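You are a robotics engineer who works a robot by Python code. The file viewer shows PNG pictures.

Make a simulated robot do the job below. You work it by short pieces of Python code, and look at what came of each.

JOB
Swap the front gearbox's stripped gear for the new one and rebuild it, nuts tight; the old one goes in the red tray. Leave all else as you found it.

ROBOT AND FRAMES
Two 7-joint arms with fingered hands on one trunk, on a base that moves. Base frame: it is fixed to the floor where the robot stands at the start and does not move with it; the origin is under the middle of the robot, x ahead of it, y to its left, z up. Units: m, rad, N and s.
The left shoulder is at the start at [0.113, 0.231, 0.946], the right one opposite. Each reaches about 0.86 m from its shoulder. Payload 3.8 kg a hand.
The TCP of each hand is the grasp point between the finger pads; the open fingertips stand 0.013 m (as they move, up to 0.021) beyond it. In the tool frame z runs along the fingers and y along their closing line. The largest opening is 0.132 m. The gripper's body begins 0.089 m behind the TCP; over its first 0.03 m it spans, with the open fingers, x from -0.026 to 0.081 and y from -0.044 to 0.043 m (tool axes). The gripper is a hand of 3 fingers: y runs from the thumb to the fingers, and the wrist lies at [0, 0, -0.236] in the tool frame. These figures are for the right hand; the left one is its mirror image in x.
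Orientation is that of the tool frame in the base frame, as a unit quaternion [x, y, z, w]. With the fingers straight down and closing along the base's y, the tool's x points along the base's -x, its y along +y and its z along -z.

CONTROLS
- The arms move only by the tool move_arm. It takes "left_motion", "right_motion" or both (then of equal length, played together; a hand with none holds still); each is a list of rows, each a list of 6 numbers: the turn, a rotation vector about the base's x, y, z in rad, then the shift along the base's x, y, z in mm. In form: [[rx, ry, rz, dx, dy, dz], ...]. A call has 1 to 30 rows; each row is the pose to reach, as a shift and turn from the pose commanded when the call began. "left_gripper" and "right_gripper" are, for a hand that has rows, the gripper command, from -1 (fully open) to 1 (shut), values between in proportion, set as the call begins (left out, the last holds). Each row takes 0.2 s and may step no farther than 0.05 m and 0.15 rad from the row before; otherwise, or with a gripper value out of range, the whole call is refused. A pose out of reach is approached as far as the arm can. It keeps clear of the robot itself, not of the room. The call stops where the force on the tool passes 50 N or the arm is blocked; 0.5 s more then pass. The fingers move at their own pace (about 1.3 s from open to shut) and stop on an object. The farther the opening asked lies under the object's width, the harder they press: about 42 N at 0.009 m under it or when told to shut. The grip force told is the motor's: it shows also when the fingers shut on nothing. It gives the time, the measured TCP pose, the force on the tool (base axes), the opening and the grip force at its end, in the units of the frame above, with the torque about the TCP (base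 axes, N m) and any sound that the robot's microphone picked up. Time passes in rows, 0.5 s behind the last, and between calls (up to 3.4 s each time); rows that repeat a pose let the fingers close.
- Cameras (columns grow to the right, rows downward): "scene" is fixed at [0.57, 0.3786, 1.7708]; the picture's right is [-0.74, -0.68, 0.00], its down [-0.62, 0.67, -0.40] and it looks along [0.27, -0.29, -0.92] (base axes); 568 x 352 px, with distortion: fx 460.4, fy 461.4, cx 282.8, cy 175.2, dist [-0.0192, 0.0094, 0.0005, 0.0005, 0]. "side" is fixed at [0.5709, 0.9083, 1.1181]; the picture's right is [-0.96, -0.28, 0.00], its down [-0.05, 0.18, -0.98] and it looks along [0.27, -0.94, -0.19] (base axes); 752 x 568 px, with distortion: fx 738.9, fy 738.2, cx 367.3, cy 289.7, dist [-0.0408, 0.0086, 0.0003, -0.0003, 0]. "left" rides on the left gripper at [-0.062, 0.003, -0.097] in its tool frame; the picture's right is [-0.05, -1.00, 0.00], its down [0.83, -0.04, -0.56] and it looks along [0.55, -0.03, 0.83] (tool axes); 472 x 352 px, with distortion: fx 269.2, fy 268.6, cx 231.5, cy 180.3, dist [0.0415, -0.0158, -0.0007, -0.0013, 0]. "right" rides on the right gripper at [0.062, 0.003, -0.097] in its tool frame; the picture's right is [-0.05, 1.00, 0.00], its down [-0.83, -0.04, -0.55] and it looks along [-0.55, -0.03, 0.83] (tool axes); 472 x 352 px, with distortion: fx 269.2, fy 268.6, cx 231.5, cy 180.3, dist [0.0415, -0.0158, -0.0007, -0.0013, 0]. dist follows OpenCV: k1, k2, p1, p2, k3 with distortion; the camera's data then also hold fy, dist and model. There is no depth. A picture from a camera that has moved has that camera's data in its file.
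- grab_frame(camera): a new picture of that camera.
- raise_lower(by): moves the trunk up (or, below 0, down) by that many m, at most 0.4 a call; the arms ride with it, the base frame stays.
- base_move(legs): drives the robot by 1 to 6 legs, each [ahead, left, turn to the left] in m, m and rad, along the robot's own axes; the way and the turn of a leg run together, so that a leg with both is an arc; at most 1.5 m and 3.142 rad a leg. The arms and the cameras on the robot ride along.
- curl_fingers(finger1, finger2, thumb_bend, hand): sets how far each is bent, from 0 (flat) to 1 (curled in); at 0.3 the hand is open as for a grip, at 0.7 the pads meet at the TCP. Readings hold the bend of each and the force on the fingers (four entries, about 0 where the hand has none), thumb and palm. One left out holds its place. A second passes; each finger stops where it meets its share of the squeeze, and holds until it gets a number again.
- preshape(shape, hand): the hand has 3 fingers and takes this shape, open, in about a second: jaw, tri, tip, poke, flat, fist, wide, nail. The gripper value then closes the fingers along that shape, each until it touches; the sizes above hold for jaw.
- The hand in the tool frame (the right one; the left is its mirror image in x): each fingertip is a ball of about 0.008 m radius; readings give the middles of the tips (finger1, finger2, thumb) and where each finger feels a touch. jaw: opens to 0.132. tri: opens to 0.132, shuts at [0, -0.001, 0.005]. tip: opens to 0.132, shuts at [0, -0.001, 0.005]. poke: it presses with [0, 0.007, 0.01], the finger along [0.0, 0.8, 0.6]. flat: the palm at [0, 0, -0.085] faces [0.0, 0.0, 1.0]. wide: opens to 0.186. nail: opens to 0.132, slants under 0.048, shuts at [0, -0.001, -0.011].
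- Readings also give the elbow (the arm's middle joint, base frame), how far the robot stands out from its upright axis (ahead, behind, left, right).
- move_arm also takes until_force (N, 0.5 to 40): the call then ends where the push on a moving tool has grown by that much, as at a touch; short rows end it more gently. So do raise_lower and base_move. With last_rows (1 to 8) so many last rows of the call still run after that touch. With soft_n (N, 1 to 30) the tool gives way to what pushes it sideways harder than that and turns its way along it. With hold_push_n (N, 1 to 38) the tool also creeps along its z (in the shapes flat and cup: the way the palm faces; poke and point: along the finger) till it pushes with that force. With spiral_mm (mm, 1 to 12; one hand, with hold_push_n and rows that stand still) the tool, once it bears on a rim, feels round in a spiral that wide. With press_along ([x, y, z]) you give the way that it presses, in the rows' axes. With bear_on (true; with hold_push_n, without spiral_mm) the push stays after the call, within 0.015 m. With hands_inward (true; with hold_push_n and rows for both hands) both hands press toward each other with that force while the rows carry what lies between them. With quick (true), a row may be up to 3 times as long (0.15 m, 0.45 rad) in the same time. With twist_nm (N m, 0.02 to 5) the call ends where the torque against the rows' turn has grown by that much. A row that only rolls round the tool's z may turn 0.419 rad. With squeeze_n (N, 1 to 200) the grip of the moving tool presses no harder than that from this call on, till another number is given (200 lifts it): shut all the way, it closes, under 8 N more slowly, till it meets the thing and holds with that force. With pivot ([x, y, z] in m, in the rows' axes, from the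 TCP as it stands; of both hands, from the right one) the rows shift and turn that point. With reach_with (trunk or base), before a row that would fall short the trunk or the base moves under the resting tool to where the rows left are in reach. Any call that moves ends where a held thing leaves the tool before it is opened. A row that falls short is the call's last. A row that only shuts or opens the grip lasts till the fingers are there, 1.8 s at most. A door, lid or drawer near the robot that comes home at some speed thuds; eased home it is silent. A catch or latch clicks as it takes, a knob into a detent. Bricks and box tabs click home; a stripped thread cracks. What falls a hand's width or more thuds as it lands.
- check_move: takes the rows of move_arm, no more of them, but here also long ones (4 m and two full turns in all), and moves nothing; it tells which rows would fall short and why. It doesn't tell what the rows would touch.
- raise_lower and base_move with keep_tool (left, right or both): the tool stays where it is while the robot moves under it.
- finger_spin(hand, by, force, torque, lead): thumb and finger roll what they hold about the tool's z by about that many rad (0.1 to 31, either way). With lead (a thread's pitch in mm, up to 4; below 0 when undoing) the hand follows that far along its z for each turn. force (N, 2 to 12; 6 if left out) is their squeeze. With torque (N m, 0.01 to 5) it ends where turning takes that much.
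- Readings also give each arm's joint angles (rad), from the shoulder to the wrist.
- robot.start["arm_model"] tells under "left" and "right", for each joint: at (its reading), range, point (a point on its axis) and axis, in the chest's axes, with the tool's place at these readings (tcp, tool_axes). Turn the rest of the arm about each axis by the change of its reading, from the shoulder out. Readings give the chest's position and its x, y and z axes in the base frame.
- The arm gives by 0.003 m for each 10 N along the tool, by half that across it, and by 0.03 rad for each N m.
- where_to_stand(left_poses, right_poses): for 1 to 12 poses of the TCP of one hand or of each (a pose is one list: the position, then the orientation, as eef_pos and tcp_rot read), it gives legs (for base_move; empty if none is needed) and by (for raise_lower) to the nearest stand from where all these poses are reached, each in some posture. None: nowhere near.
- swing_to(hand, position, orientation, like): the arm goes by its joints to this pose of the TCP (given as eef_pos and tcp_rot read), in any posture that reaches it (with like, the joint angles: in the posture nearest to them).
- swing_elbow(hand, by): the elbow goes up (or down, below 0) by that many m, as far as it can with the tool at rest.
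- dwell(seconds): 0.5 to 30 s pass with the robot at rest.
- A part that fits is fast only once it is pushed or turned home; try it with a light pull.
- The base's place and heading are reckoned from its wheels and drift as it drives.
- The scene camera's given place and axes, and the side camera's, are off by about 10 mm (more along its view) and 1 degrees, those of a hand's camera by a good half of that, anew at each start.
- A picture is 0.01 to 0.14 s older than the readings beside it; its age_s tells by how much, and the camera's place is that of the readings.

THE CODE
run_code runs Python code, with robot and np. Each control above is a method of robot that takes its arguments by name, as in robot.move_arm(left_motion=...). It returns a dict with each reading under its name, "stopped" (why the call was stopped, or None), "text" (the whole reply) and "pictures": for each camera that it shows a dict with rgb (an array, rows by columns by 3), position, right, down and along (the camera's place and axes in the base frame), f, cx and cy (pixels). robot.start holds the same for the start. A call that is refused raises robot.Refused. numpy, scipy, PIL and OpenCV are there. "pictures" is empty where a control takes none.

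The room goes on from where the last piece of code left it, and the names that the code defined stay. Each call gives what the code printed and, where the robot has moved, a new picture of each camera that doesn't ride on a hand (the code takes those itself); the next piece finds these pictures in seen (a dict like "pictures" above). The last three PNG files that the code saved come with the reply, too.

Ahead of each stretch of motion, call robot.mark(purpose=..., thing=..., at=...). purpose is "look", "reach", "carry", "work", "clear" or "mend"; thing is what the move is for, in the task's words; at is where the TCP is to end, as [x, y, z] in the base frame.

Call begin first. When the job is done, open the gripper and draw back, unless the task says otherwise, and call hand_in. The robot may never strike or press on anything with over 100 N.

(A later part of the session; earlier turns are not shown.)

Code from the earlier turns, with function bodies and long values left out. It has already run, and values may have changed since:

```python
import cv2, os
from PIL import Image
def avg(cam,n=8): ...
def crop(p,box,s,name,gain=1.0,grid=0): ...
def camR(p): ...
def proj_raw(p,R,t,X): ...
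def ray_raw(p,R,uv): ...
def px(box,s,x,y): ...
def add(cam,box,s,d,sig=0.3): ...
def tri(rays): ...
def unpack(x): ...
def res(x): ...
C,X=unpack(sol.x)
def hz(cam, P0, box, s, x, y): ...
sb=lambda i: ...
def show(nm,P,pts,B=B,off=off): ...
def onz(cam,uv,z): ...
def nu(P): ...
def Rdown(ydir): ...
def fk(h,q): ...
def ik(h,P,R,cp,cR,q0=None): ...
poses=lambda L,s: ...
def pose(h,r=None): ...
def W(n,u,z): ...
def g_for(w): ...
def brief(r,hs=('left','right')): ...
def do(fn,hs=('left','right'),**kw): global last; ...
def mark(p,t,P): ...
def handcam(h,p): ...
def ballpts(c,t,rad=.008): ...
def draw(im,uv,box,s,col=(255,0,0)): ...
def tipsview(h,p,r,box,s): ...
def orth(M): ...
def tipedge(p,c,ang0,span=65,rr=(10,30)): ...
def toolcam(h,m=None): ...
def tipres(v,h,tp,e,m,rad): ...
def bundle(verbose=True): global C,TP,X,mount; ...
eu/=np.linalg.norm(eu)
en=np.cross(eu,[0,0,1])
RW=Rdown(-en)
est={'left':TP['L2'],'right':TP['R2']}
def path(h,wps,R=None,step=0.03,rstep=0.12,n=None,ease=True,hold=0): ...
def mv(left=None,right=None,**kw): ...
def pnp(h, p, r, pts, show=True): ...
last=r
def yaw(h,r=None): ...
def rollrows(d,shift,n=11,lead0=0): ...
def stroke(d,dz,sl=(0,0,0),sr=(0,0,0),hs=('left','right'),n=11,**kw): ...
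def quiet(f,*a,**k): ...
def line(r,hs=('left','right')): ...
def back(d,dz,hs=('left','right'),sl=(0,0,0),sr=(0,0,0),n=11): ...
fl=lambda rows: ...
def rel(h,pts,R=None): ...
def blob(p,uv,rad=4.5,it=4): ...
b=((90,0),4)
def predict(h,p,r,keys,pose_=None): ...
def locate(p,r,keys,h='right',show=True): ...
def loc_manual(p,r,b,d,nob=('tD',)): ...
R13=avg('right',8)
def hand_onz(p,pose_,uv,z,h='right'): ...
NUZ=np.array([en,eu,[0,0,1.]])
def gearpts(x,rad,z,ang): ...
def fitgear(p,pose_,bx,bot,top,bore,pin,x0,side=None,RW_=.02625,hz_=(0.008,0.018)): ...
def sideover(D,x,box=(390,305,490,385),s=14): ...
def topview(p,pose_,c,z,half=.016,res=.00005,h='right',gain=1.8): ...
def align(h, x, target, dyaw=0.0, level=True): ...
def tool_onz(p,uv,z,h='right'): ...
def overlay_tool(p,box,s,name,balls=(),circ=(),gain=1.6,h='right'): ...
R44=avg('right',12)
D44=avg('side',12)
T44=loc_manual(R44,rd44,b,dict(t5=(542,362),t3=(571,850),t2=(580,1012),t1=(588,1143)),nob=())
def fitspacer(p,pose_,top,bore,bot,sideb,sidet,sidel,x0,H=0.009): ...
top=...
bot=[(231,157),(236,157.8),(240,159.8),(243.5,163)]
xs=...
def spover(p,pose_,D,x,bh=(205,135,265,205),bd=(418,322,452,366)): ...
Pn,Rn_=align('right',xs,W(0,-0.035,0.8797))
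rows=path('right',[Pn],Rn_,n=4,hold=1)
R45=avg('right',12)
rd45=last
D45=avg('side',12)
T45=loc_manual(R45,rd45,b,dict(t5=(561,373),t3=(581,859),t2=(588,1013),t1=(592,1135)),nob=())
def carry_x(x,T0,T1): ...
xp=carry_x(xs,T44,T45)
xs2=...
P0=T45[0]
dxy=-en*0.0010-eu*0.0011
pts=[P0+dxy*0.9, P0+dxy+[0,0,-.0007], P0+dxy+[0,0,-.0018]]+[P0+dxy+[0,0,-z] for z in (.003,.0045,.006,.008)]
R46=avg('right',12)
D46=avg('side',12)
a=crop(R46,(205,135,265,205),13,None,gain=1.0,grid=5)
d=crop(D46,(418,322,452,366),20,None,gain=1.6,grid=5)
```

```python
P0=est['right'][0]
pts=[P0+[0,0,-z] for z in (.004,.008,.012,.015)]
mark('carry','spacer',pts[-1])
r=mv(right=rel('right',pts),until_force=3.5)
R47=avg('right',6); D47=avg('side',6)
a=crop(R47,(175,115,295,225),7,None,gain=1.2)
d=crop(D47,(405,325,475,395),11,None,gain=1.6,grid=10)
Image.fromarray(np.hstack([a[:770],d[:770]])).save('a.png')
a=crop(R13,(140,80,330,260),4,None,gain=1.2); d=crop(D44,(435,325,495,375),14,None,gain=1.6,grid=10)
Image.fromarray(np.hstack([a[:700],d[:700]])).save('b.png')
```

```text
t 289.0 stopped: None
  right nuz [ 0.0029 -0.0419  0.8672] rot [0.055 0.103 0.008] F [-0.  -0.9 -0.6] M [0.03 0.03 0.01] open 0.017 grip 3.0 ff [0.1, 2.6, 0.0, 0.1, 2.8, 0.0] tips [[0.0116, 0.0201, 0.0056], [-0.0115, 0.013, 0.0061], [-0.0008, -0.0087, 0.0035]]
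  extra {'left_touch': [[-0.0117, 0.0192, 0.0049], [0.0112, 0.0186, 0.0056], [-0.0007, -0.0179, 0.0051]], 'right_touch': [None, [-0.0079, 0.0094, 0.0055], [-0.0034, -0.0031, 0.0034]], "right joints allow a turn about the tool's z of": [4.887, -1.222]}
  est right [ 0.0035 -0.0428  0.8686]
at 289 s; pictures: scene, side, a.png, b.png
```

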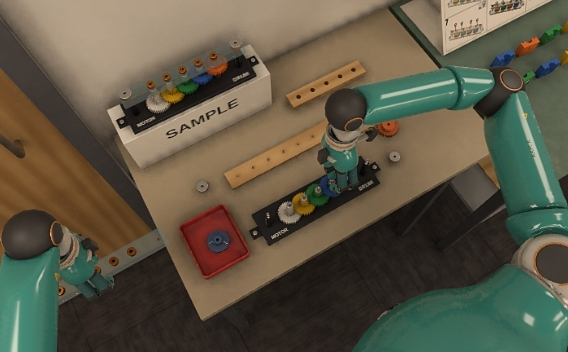

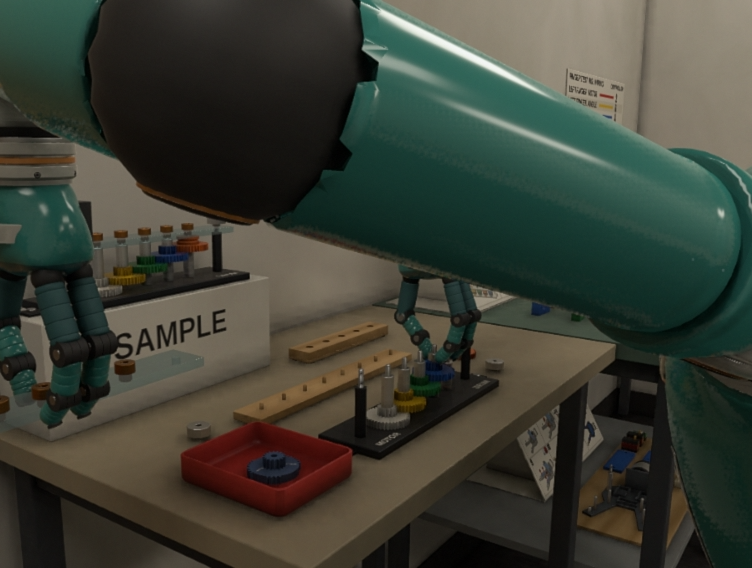

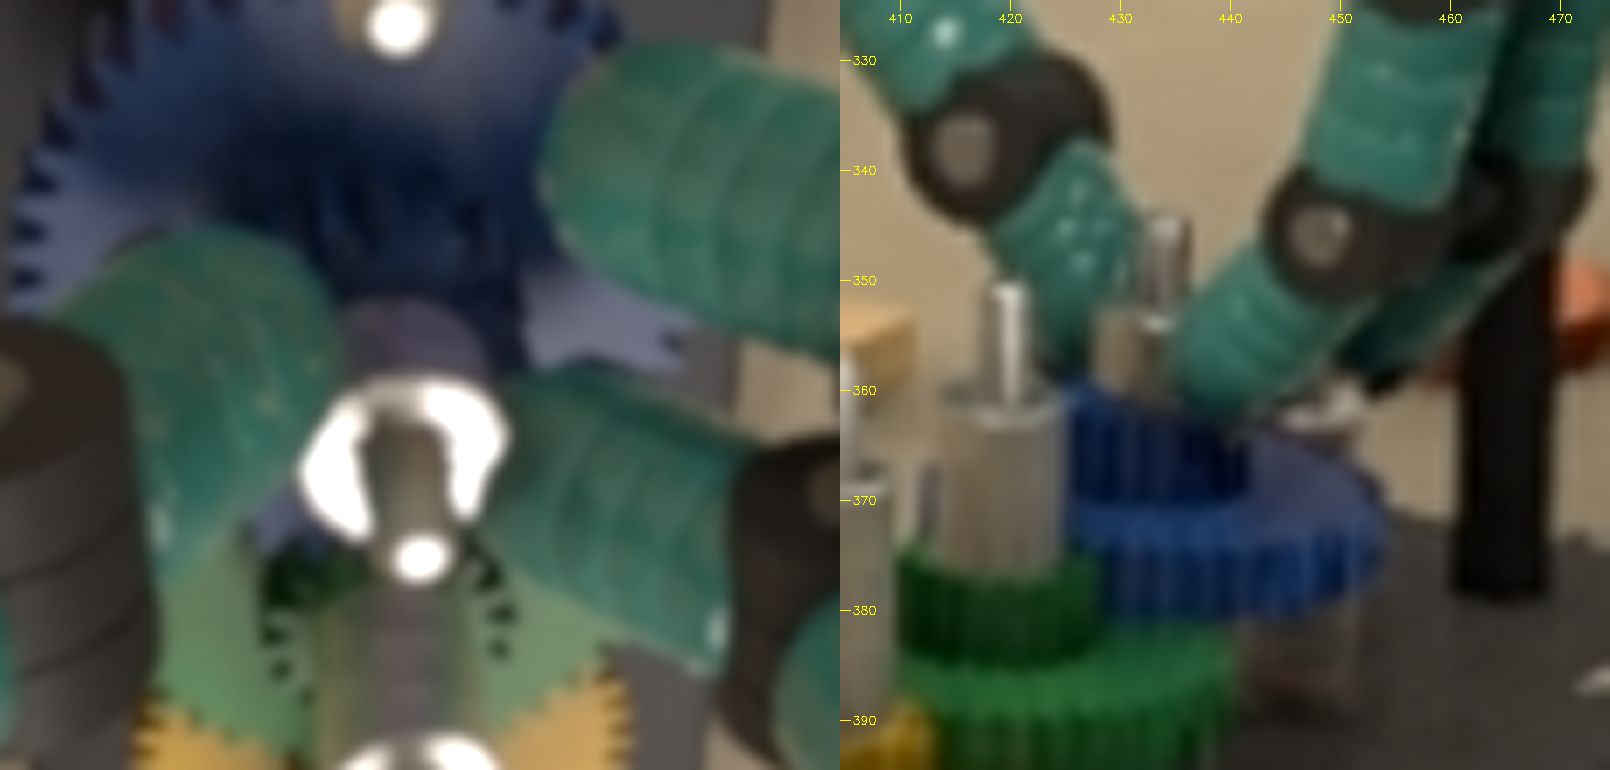

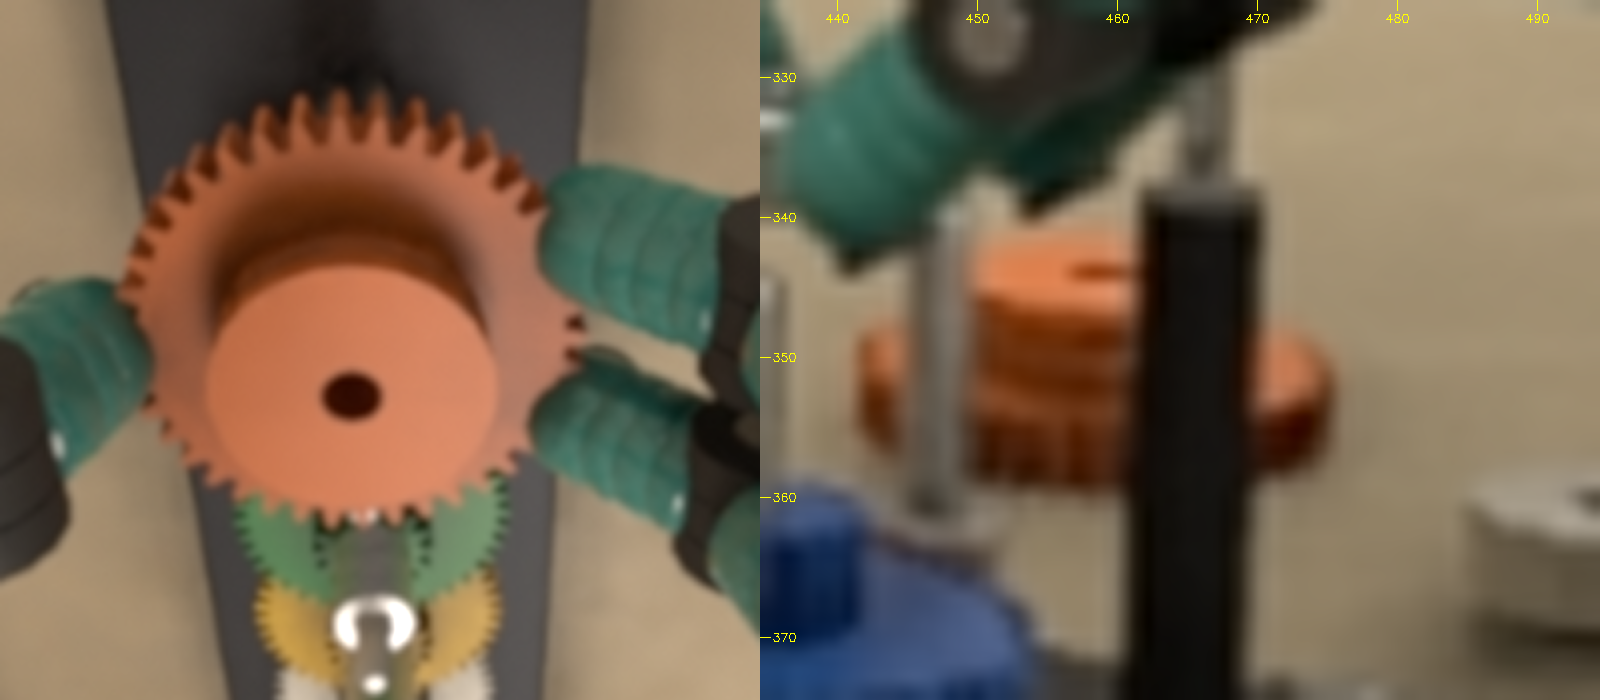

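```python
P0=est['right'][0]
mark('clear','spacer',P0+[0,0,0.035])
r=do('preshape',hs=('right',),shape='nail',hand='right')
R48=avg('right',12); rd48=last; D48=avg('side',8)
crop(R48,(90,0,370,352),4,'a.png',gain=1.3)
d=crop(D48,(405,325,475,395),11,'b.png',gain=1.6,grid=10)
print(hz('D',W(0,-.035,.86),(405,325),11,300,320))
```

```text
t 289.9 stopped: None
  right nuz [ 0.0032 -0.0418  0.8673] rot [0.056 0.105 0.006] F [-0.6 -0.4  1.2] M [-0.02  0.02  0.05] open 0.1318 grip 0.2 ff [0.0, 0.0, 0.0, 0.0, 0.0, 0.1] tips [[0.012, 0.0729, 0.0054], [-0.0118, 0.0717, 0.0067], [-0.0002, -0.0739, 0.0051]]
  extra {'left_touch': [[-0.0117, 0.0189, 0.0058], [0.0109, 0.0185, 0.005], [0.0, -0.019, 0.0039]]}
(np.float64(-2.4), np.float64(0.8647))
at 290 s; pictures: scene, side, a.png, b.png
```

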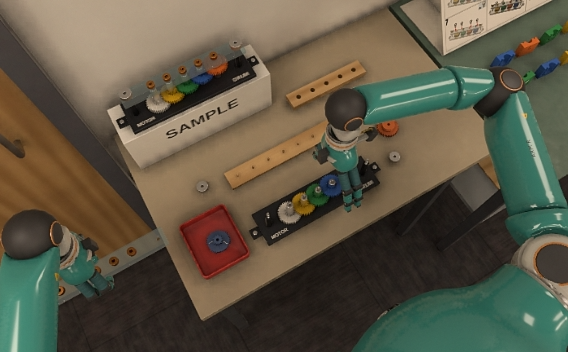

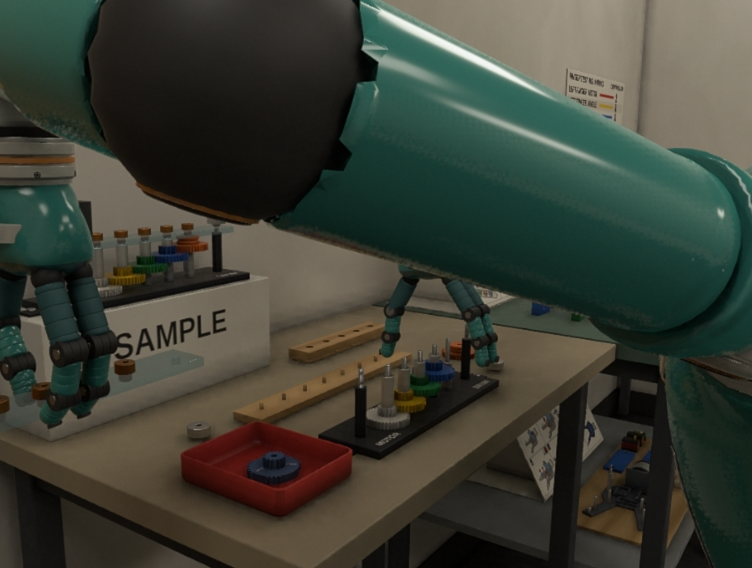

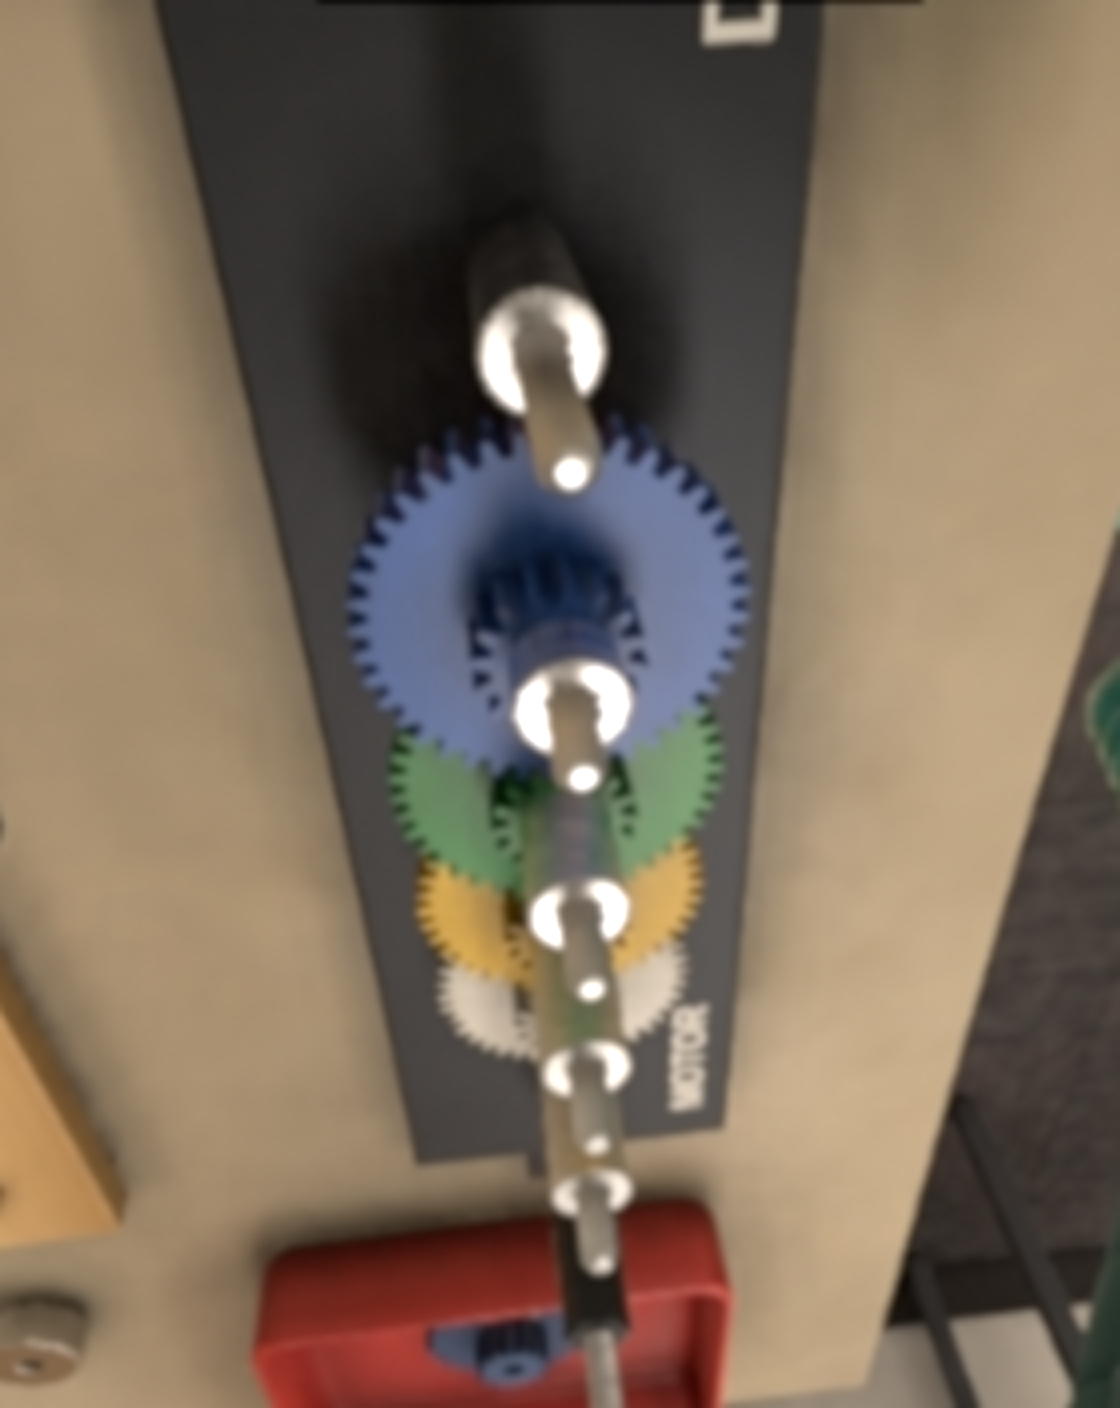

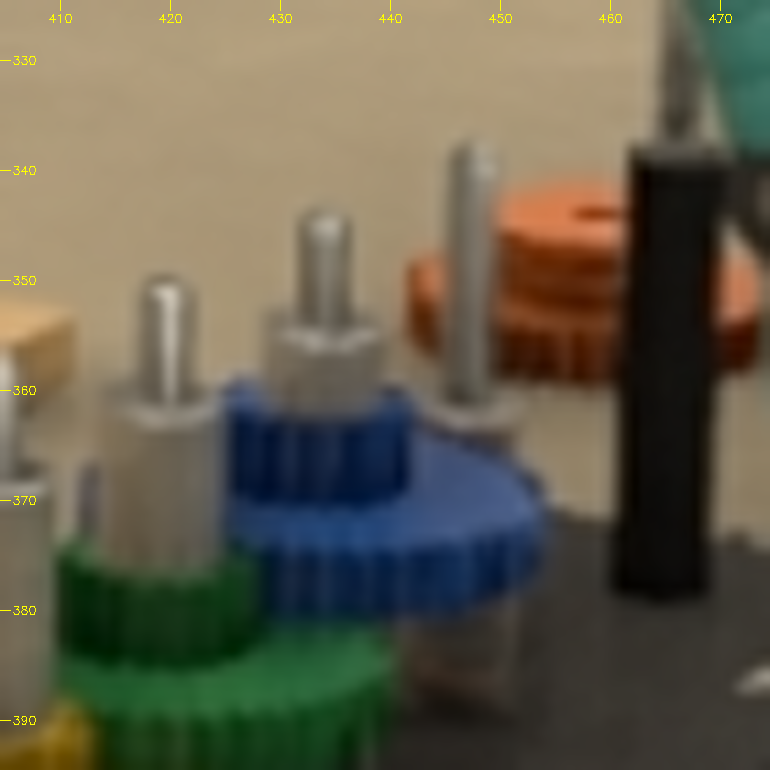

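```python
T48=loc_manual(R48,rd48,b,dict(t5=(570,472),t4=(582,777),t3=(591,988),t2=(597,1143),t1=(602,1263)),nob=())
def phase_of(p,T,c,z,r0,r1,N,a0=0,a1=2*np.pi,ch=2,tilt=None):
    # angle (from +n toward +u) of the teeth, from brightness on the tooth ring of the top face
    P,R=T; Rc,tc=toolcam('right'); A=np.linspace(a0,a1,720); vals=[]
    for rr in np.linspace(r0,r1,4):
        x=[c[0],c[1],z,0,0] if tilt is None else [c[0],c[1],z,tilt[0],tilt[1]]
        q=proj_raw(p,R@Rc,P+R@tc,gearpts(x,rr,0,A)).astype(np.float32)
        vals.append(cv2.remap(p['f32'][:,:,ch].astype(np.float32),q[:,0][None],q[:,1][None],cv2.INTER_CUBIC)[0])
    v=np.mean(vals,0); from scipy.ndimage import uniform_filter1d
    v=v-uniform_filter1d(v,int(round(720*(2*np.pi/N)/(a1-a0))),mode='nearest'); w=np.hanning(720)
    zc=np.sum(w*v*np.exp(1j*N*A))/w.sum(); return round((np.angle(zc)/N)%(2*np.pi/N),4), round(abs(zc),1)
for nm,p,T in (('44',R44,T44),('45',R45,T45),('48',R48,T48)):
    print(nm,'pinion',[phase_of(p,T,(0,-.035),.855,.0092,.0106,16,a,a+1.6) for a in (-.8,-1.6,-2.4,-3.1,-3.9)],'\n   wheel',[phase_of(p,T,(0,-.035),.845,.0242,.0256,40,a,a+1.0) for a in (-.6,-1.3,-2.7,-3.4)])
print(est['right'][0], nu(X['orp']))
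```

```text
right pnp [ 0.0031 -0.0421  0.8686] [0.056  0.1042 0.0049] res px [ 0.1 -0.  -0.1  0.1 -0.1 -0.1  0.1 -0.1 -0.2  0.2]
44 pinion [(np.float64(0.2501), np.float64(6.7)), (np.float64(0.2851), np.float64(8.6)), (np.float64(0.3178), np.float64(8.5)), (np.float64(0.3141), np.float64(9.9)), (np.float64(0.2715), np.float64(7.4))] 
   wheel [(np.float64(0.0914), np.float64(6.4)), (np.float64(0.1098), np.float64(8.0)), (np.float64(0.1222), np.float64(8.1)), (np.float64(0.1157), np.float64(3.9))]
45 pinion [(np.float64(0.2839), np.float64(8.1)), (np.float64(0.2897), np.float64(10.9)), (np.float64(0.2879), np.float64(8.3)), (np.float64(0.2676), np.float64(9.3)), (np.float64(0.2194), np.float64(7.6))] 
   wheel [(np.float64(0.1061), np.float64(10.1)), (np.float64(0.1112), np.float64(11.4)), (np.float64(0.1045), np.float64(9.3)), (np.float64(0.0983), np.float64(4.9))]
48 pinion [(np.float64(0.3062), np.float64(12.3)), (np.float64(0.3043), np.float64(7.3)), (np.float64(0.2678), np.float64(3.0)), (np.float64(0.2382), np.float64(7.7)), (np.float64(0.1923), np.float64(10.1))] 
   wheel [(np.float64(0.1145), np.float64(11.2)), (np.float64(0.1173), np.float64(14.8)), (np.float64(0.0954), np.float64(15.6)), (np.float64(0.0834), np.float64(12.2))]
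[0.7448 0.0334 0.8686] [ 0.0715 -0.2444  0.819 ]
at 290 s; pictures: none, as the robot has not moved
```

```python
est['right']=T48
tgt=W(0.0735,-0.2444,0.832)
mark('reach','orange gear',W(0.0735,-0.2444,0.806))
rows=path('right',[W(0.004,-0.044,0.897),W(0.015,-0.07,0.909),W(0.045,-0.15,0.905),W(0.068,-0.22,0.872),W(0.0735,-0.2444,0.848),tgt],RW,step=0.03,hold=1)
print(len(rows))
r=mv(right=rows,right_gripper=g_for(0.040))
R49=avg('right',8); rd49=last; D49=avg('side',6)
crop(R49,(90,0,370,352),4,'a.png',gain=1.3)
crop(D49,(415,290,515,380),9,'b.png',gain=1.6,grid=10)
```

```text
13
t 292.8 stopped: None
  right nuz [ 0.0708 -0.2461  0.8281] rot [-0.003  0.002 -0.   ] F [-0.7 -0.2 -0.8] M [ 0.02 -0.02  0.02] open 0.0403 grip 0.0 ff [0.0, 0.0, 0.0, 0.0, 0.0, 0.0] tips [[0.0124, 0.0281, -0.0109], [-0.0126, 0.0281, -0.0109], [0.0004, -0.031, -0.0115]]
  extra {'left_touch': [[-0.0116, 0.0192, 0.0048], [0.0102, 0.0191, 0.0056], [0.0004, -0.019, 0.0034]], "right joints allow a turn about the tool's z of": [5.236, -0.698]}
  est from reading
  est right [ 0.0708 -0.2461  0.8281]
at 293 s; pictures: scene, side, a.png, b.png
```

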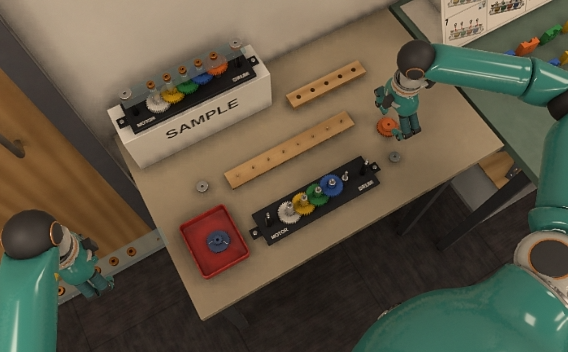

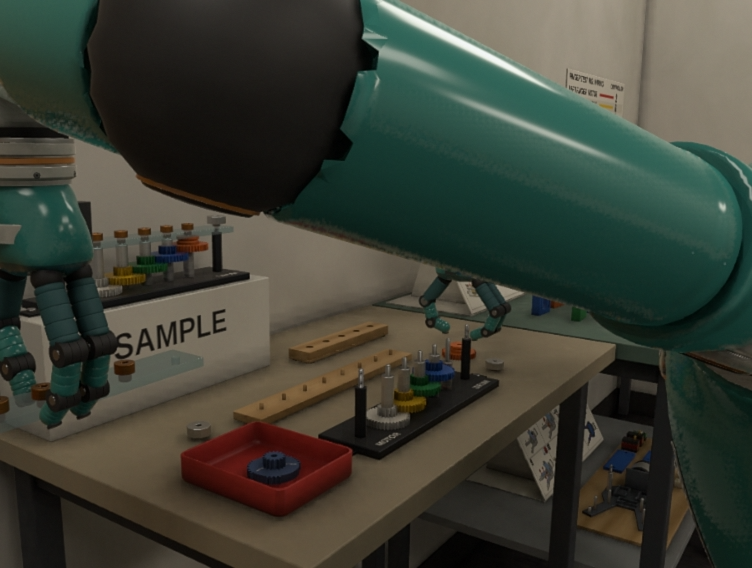

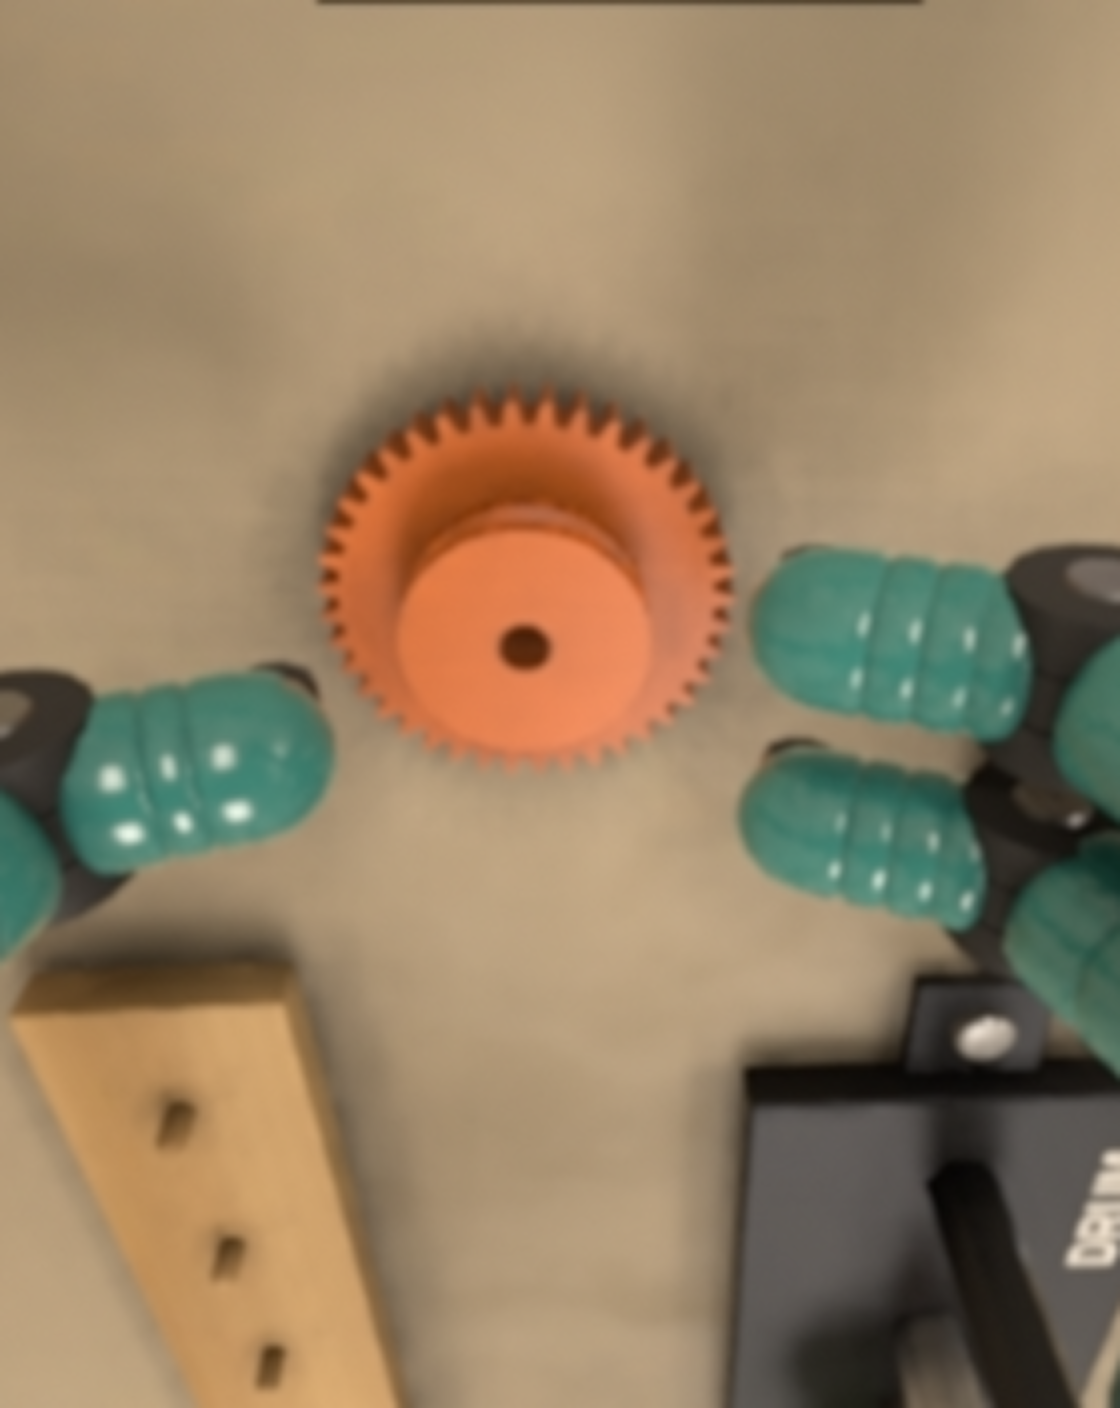

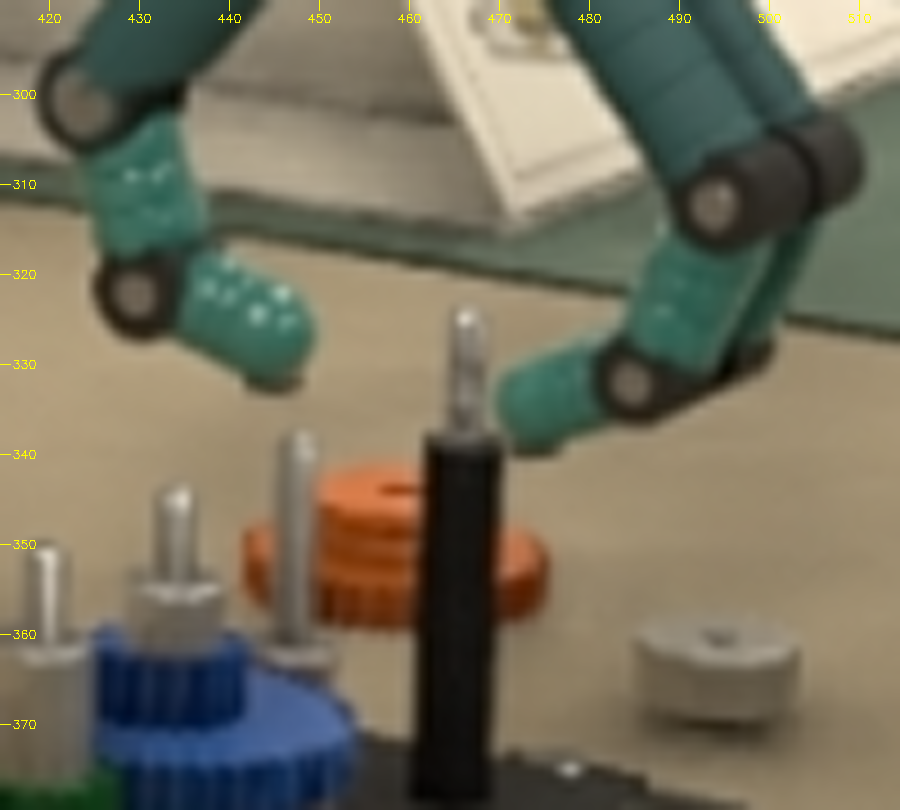

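```python
pts=[(X['sD'],np.array(px(*b,987,1038))),(X['p8'],np.array(px(*b,166,1140))),(X['p7'],np.array(px(*b,222,1272))),(X['p6'],np.array(px(*b,267,1382)))]
T49=pnp('right',R49,rd49,pts)
for T in (T49,pose('right',rd49)):
    c=hand_onz(R49,T,px(*b,525,647),0.8187); l=hand_onz(R49,T,px(*b,397,640),0.8187); r_=hand_onz(R49,T,px(*b,653,640),0.8187)
    print(nu(T[0]),nu(c),np.linalg.norm(l-r_)/2, T[1].T@(c-T[0]))
    l=hand_onz(R49,T,px(*b,318,585),0.8087); r_=hand_onz(R49,T,px(*b,735,580),0.8087); print(np.linalg.norm(l-r_)/2)
    print([phase_of(R49,T,nu(c)[:2],.8087,.0242,.0256,40,a,a+1.0,ch=0) for a in (-.6,-1.3,-2.0,-2.7,-3.4)])
```

```text
right pnp [ 0.0688 -0.2449  0.8268] [-0.006   0.0082 -0.0041] res px [ 0.1  0.9 -0.  -0.2 -0.2 -0.2  0.1 -0.7]
[ 0.0688 -0.2449  0.8268] [ 0.0711 -0.2447  0.8187] 0.014805390427701067 [-0.0003 -0.0024  0.0081]
0.0254398219264946
[(np.float64(0.0069), np.float64(9.1)), (np.float64(0.1557), np.float64(14.6)), (np.float64(0.1528), np.float64(15.3)), (np.float64(0.1506), np.float64(15.1)), (np.float64(0.1432), np.float64(12.2))]
[ 0.0708 -0.2461  0.8281] [ 0.0732 -0.2451  0.8187] 0.014981096559416873 [-0.001  -0.0024  0.0094]
0.02571593137961418
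[(np.float64(0.0108), np.float64(11.1)), (np.float64(0.0053), np.float64(16.4)), (np.float64(0.0031), np.float64(16.7)), (np.float64(0.0013), np.float64(16.6)), (np.float64(0.1523), np.float64(13.3))]
at 293 s; pictures: none, as the robot has not moved
```

```python
est['right']=(T49[0]*0.5+pose('right',rd49)[0]*0.5,RW)
P0=est['right'][0]; dxy=en*0.0017+eu*0.0005
pts=[P0+dxy*0.6+[0,0,-.002],P0+dxy+[0,0,-.006]]+[P0+dxy+[0,0,-z] for z in (.011,.015,.018,.020,.0215,.023,.0245)]
mark('reach','orange gear',P0+dxy+[0,0,-.022])
r=mv(right=rel('right',pts),right_gripper=g_for(0.034),until_force=2.5)
R50=avg('right',8); rd50=last; D50=avg('side',6)
crop(R50,(130,60,330,280),4,'a.png',gain=1.3)
crop(D50,(415,290,515,380),9,'b.png',gain=1.6,grid=10)
```

```text
t 294.9 stopped: None
  right nuz [ 0.077  -0.2442  0.8042] rot [-0.003  0.002 -0.   ] F [ 0.7 -0.3  0.1] M [-0.    0.01  0.04] open 0.0338 grip 0.2 ff [0.1, 0.5, 0.0, 0.0, 0.1, 0.1] tips [[0.0125, 0.0246, -0.0107], [-0.0125, 0.0256, -0.0106], [0.0003, -0.0266, -0.0132]]
  extra {'left_touch': [[-0.0122, 0.019, 0.0057], [0.0109, 0.0188, 0.0048], [0.0005, -0.019, 0.0032]], 'right_touch': [None, [-0.0123, 0.0211, -0.0023], None], "right joints allow a turn about the tool's z of": [5.236, -0.698]}
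  est from reading
  est right [ 0.077  -0.2442  0.8042]
at 295 s; pictures: scene, side, a.png, b.png
```

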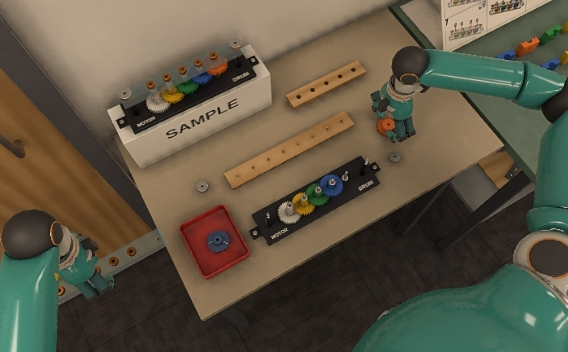

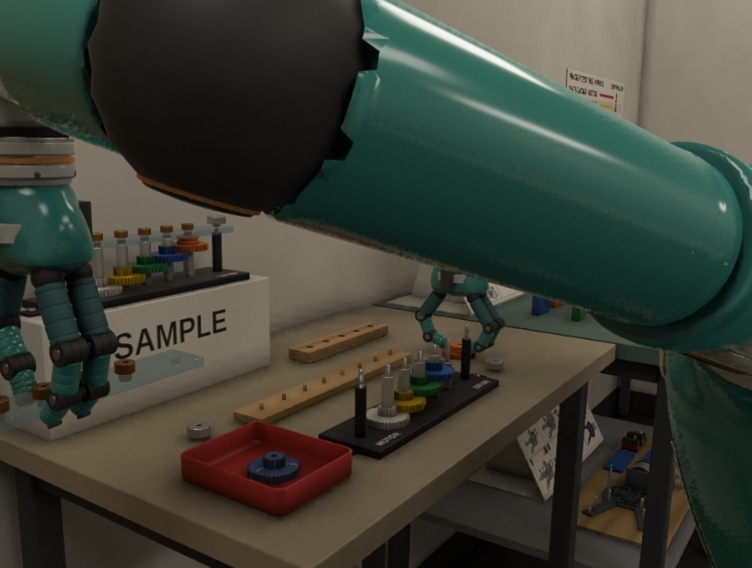

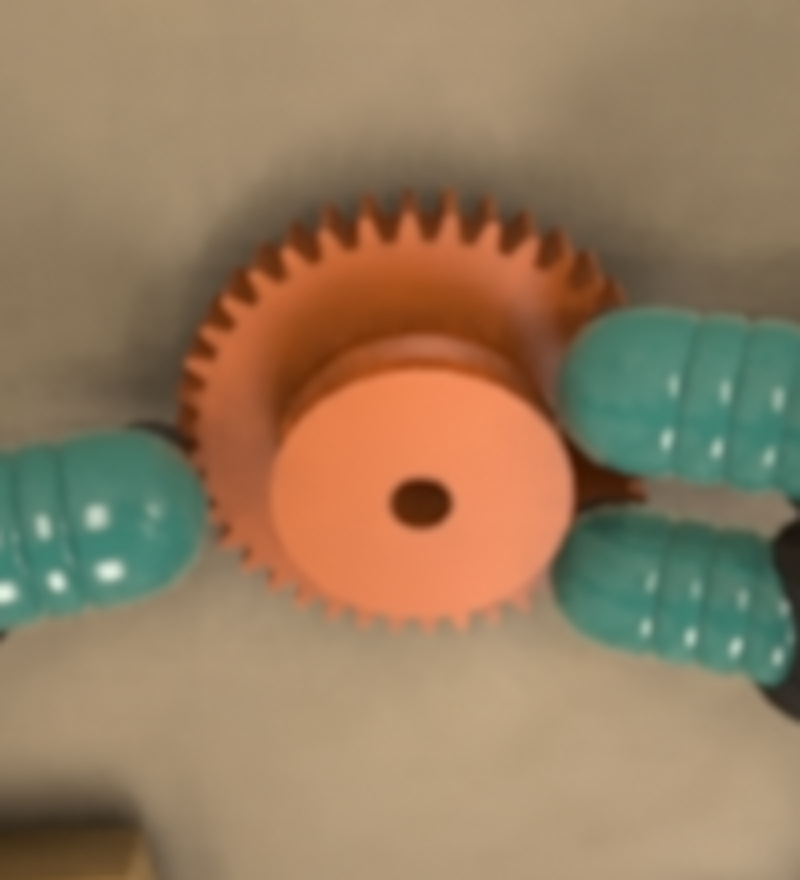

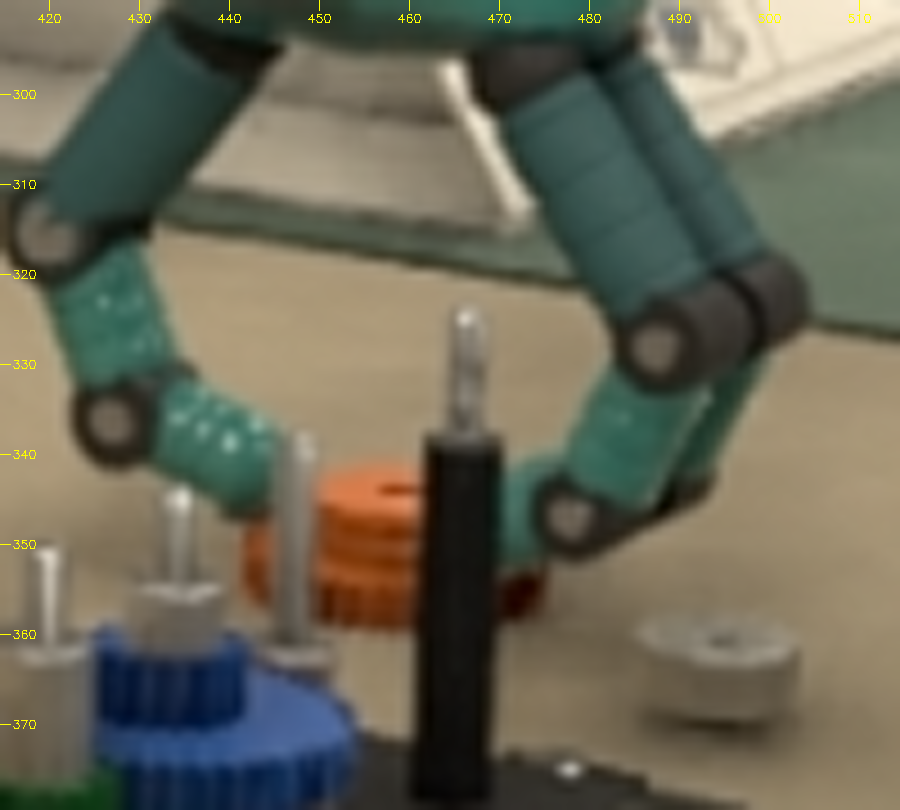

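```python
P0=est['right'][0]; d=-en*0.0028
mark('reach','orange gear',P0+d)
rows=fl([np.r_[0,0,0,1000*d*a] for a in (0.7,1,1,1,1,1,1,1)])
r=mv(right=rows,right_gripper=1.0,squeeze_n=8)
R51=avg('right',8); rd51=last; D51=avg('side',6)
crop(R51,(130,60,330,280),4,'a.png',gain=1.3)
crop(D51,(415,290,515,380),9,'b.png',gain=1.6,grid=10)
```

```text
t 296.9 stopped: None
  right nuz [ 0.0749 -0.2453  0.8052] rot [-0.003  0.002 -0.   ] F [-0.5  0.3 -0.2] M [-0.01  0.01 -0.01] open 0.021 grip 7.0 ff [2.6, 3.5, 0.1, 0.0, 5.8, 0.0] tips [[0.0125, 0.0182, -0.0123], [-0.0122, 0.0175, -0.0102], [-0.0002, -0.0209, -0.0124]]
  extra {'left_mean force': [0.18, 0.11, -1.66], 'left_touch': [[-0.0119, 0.019, 0.0053], [0.0109, 0.019, 0.0053], [0.0004, -0.02, 0.0037]], 'right_mean force': [-0.08, 0.16, 0.11], 'right_touch': [[0.0066, 0.0119, -0.0071], [-0.0074, 0.0128, -0.0059], [0.0001, -0.014, -0.0122]], "right joints allow a turn about the tool's z of": [5.236, -0.698]}
  est right [ 0.0742 -0.2442  0.8042]
at 297 s; pictures: scene, side, a.png, b.png
```

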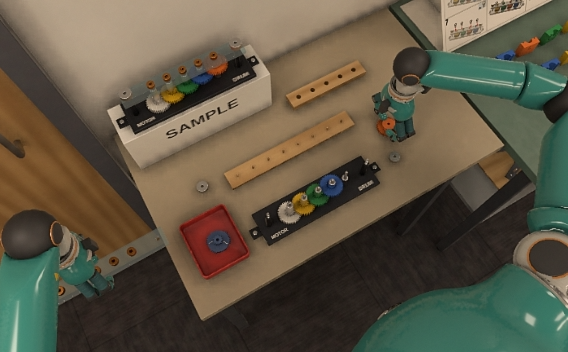

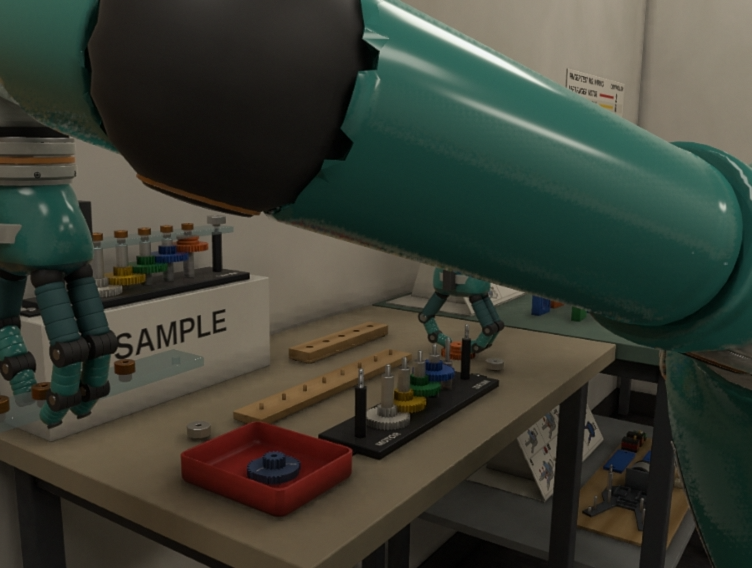

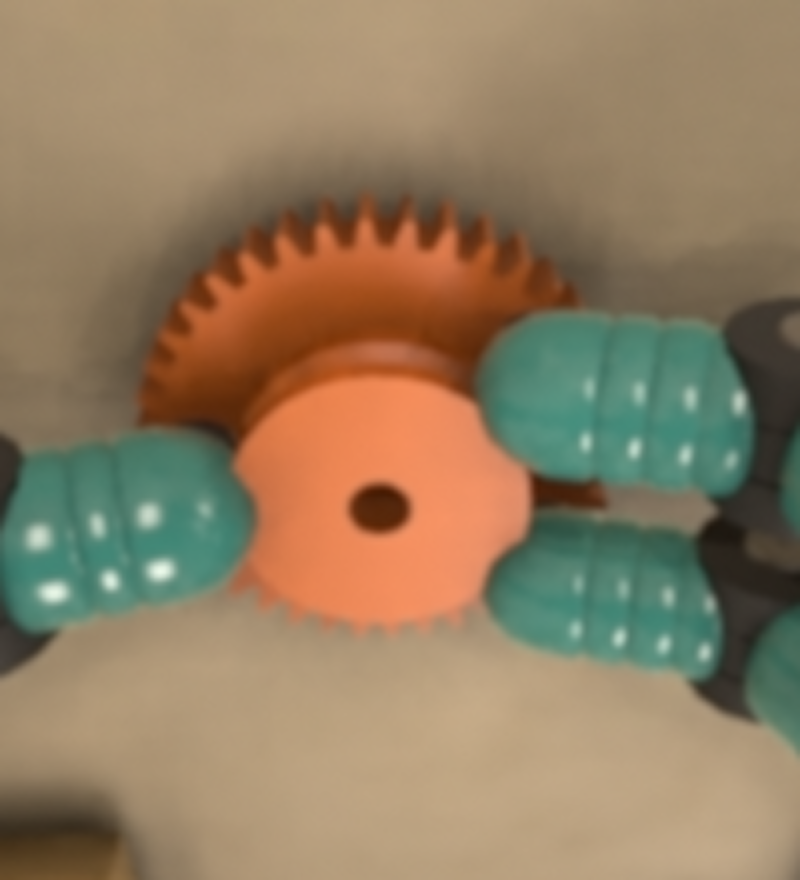

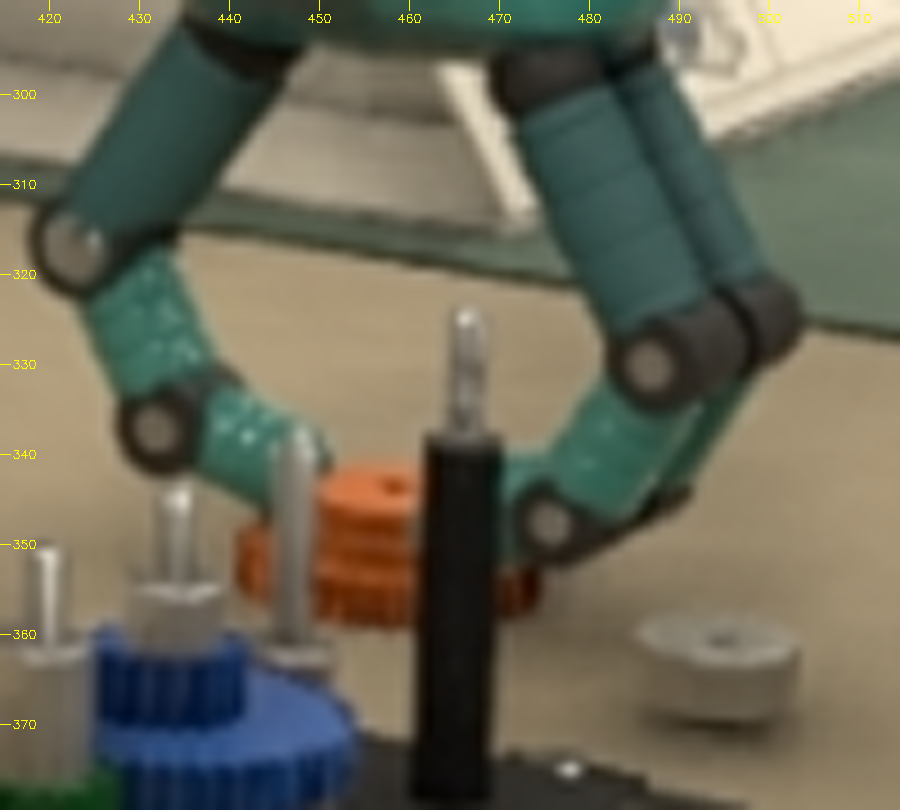

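```python
est['right']=(pose('right')[0],RW); P0=est['right'][0]
mark('carry','orange gear',W(0,-0.07,0.89))
r=mv(right=rel('right',[P0+[0,0,z] for z in (.003,.009,.017,.025)]))
R52=avg('right',8); rd52=last; D52=avg('side',6)
crop(R52,(130,60,330,280),4,'a.png',gain=1.3)
crop(D52,(415,290,515,380),9,'b.png',gain=1.6,grid=10)
```

```text
t 298.0 stopped: None
  right nuz [ 0.0722 -0.2431  0.8309] rot [-0.002  0.001 -0.   ] F [ 0.1 -0.5 -0.7] M [ 0.   -0.01  0.02] open 0.02 grip 7.5 ff [3.4, 3.7, 0.0, 0.0, 6.5, 0.0] tips [[0.0125, 0.0182, -0.0123], [-0.0122, 0.0175, -0.0102], [-0.0002, -0.0209, -0.0124]]
  extra {'left_touch': [[-0.0121, 0.0194, 0.0048], [0.0105, 0.0181, 0.005], [0.0001, -0.0193, 0.0038]], 'right_touch': [[0.0068, 0.0125, -0.007], [-0.0072, 0.0131, -0.0063], [-0.0001, -0.0137, -0.0124]], "right joints allow a turn about the tool's z of": [5.236, -0.698]}
  est right [ 0.0749 -0.2453  0.8302]
at 298 s; pictures: scene, side, a.png, b.png
```

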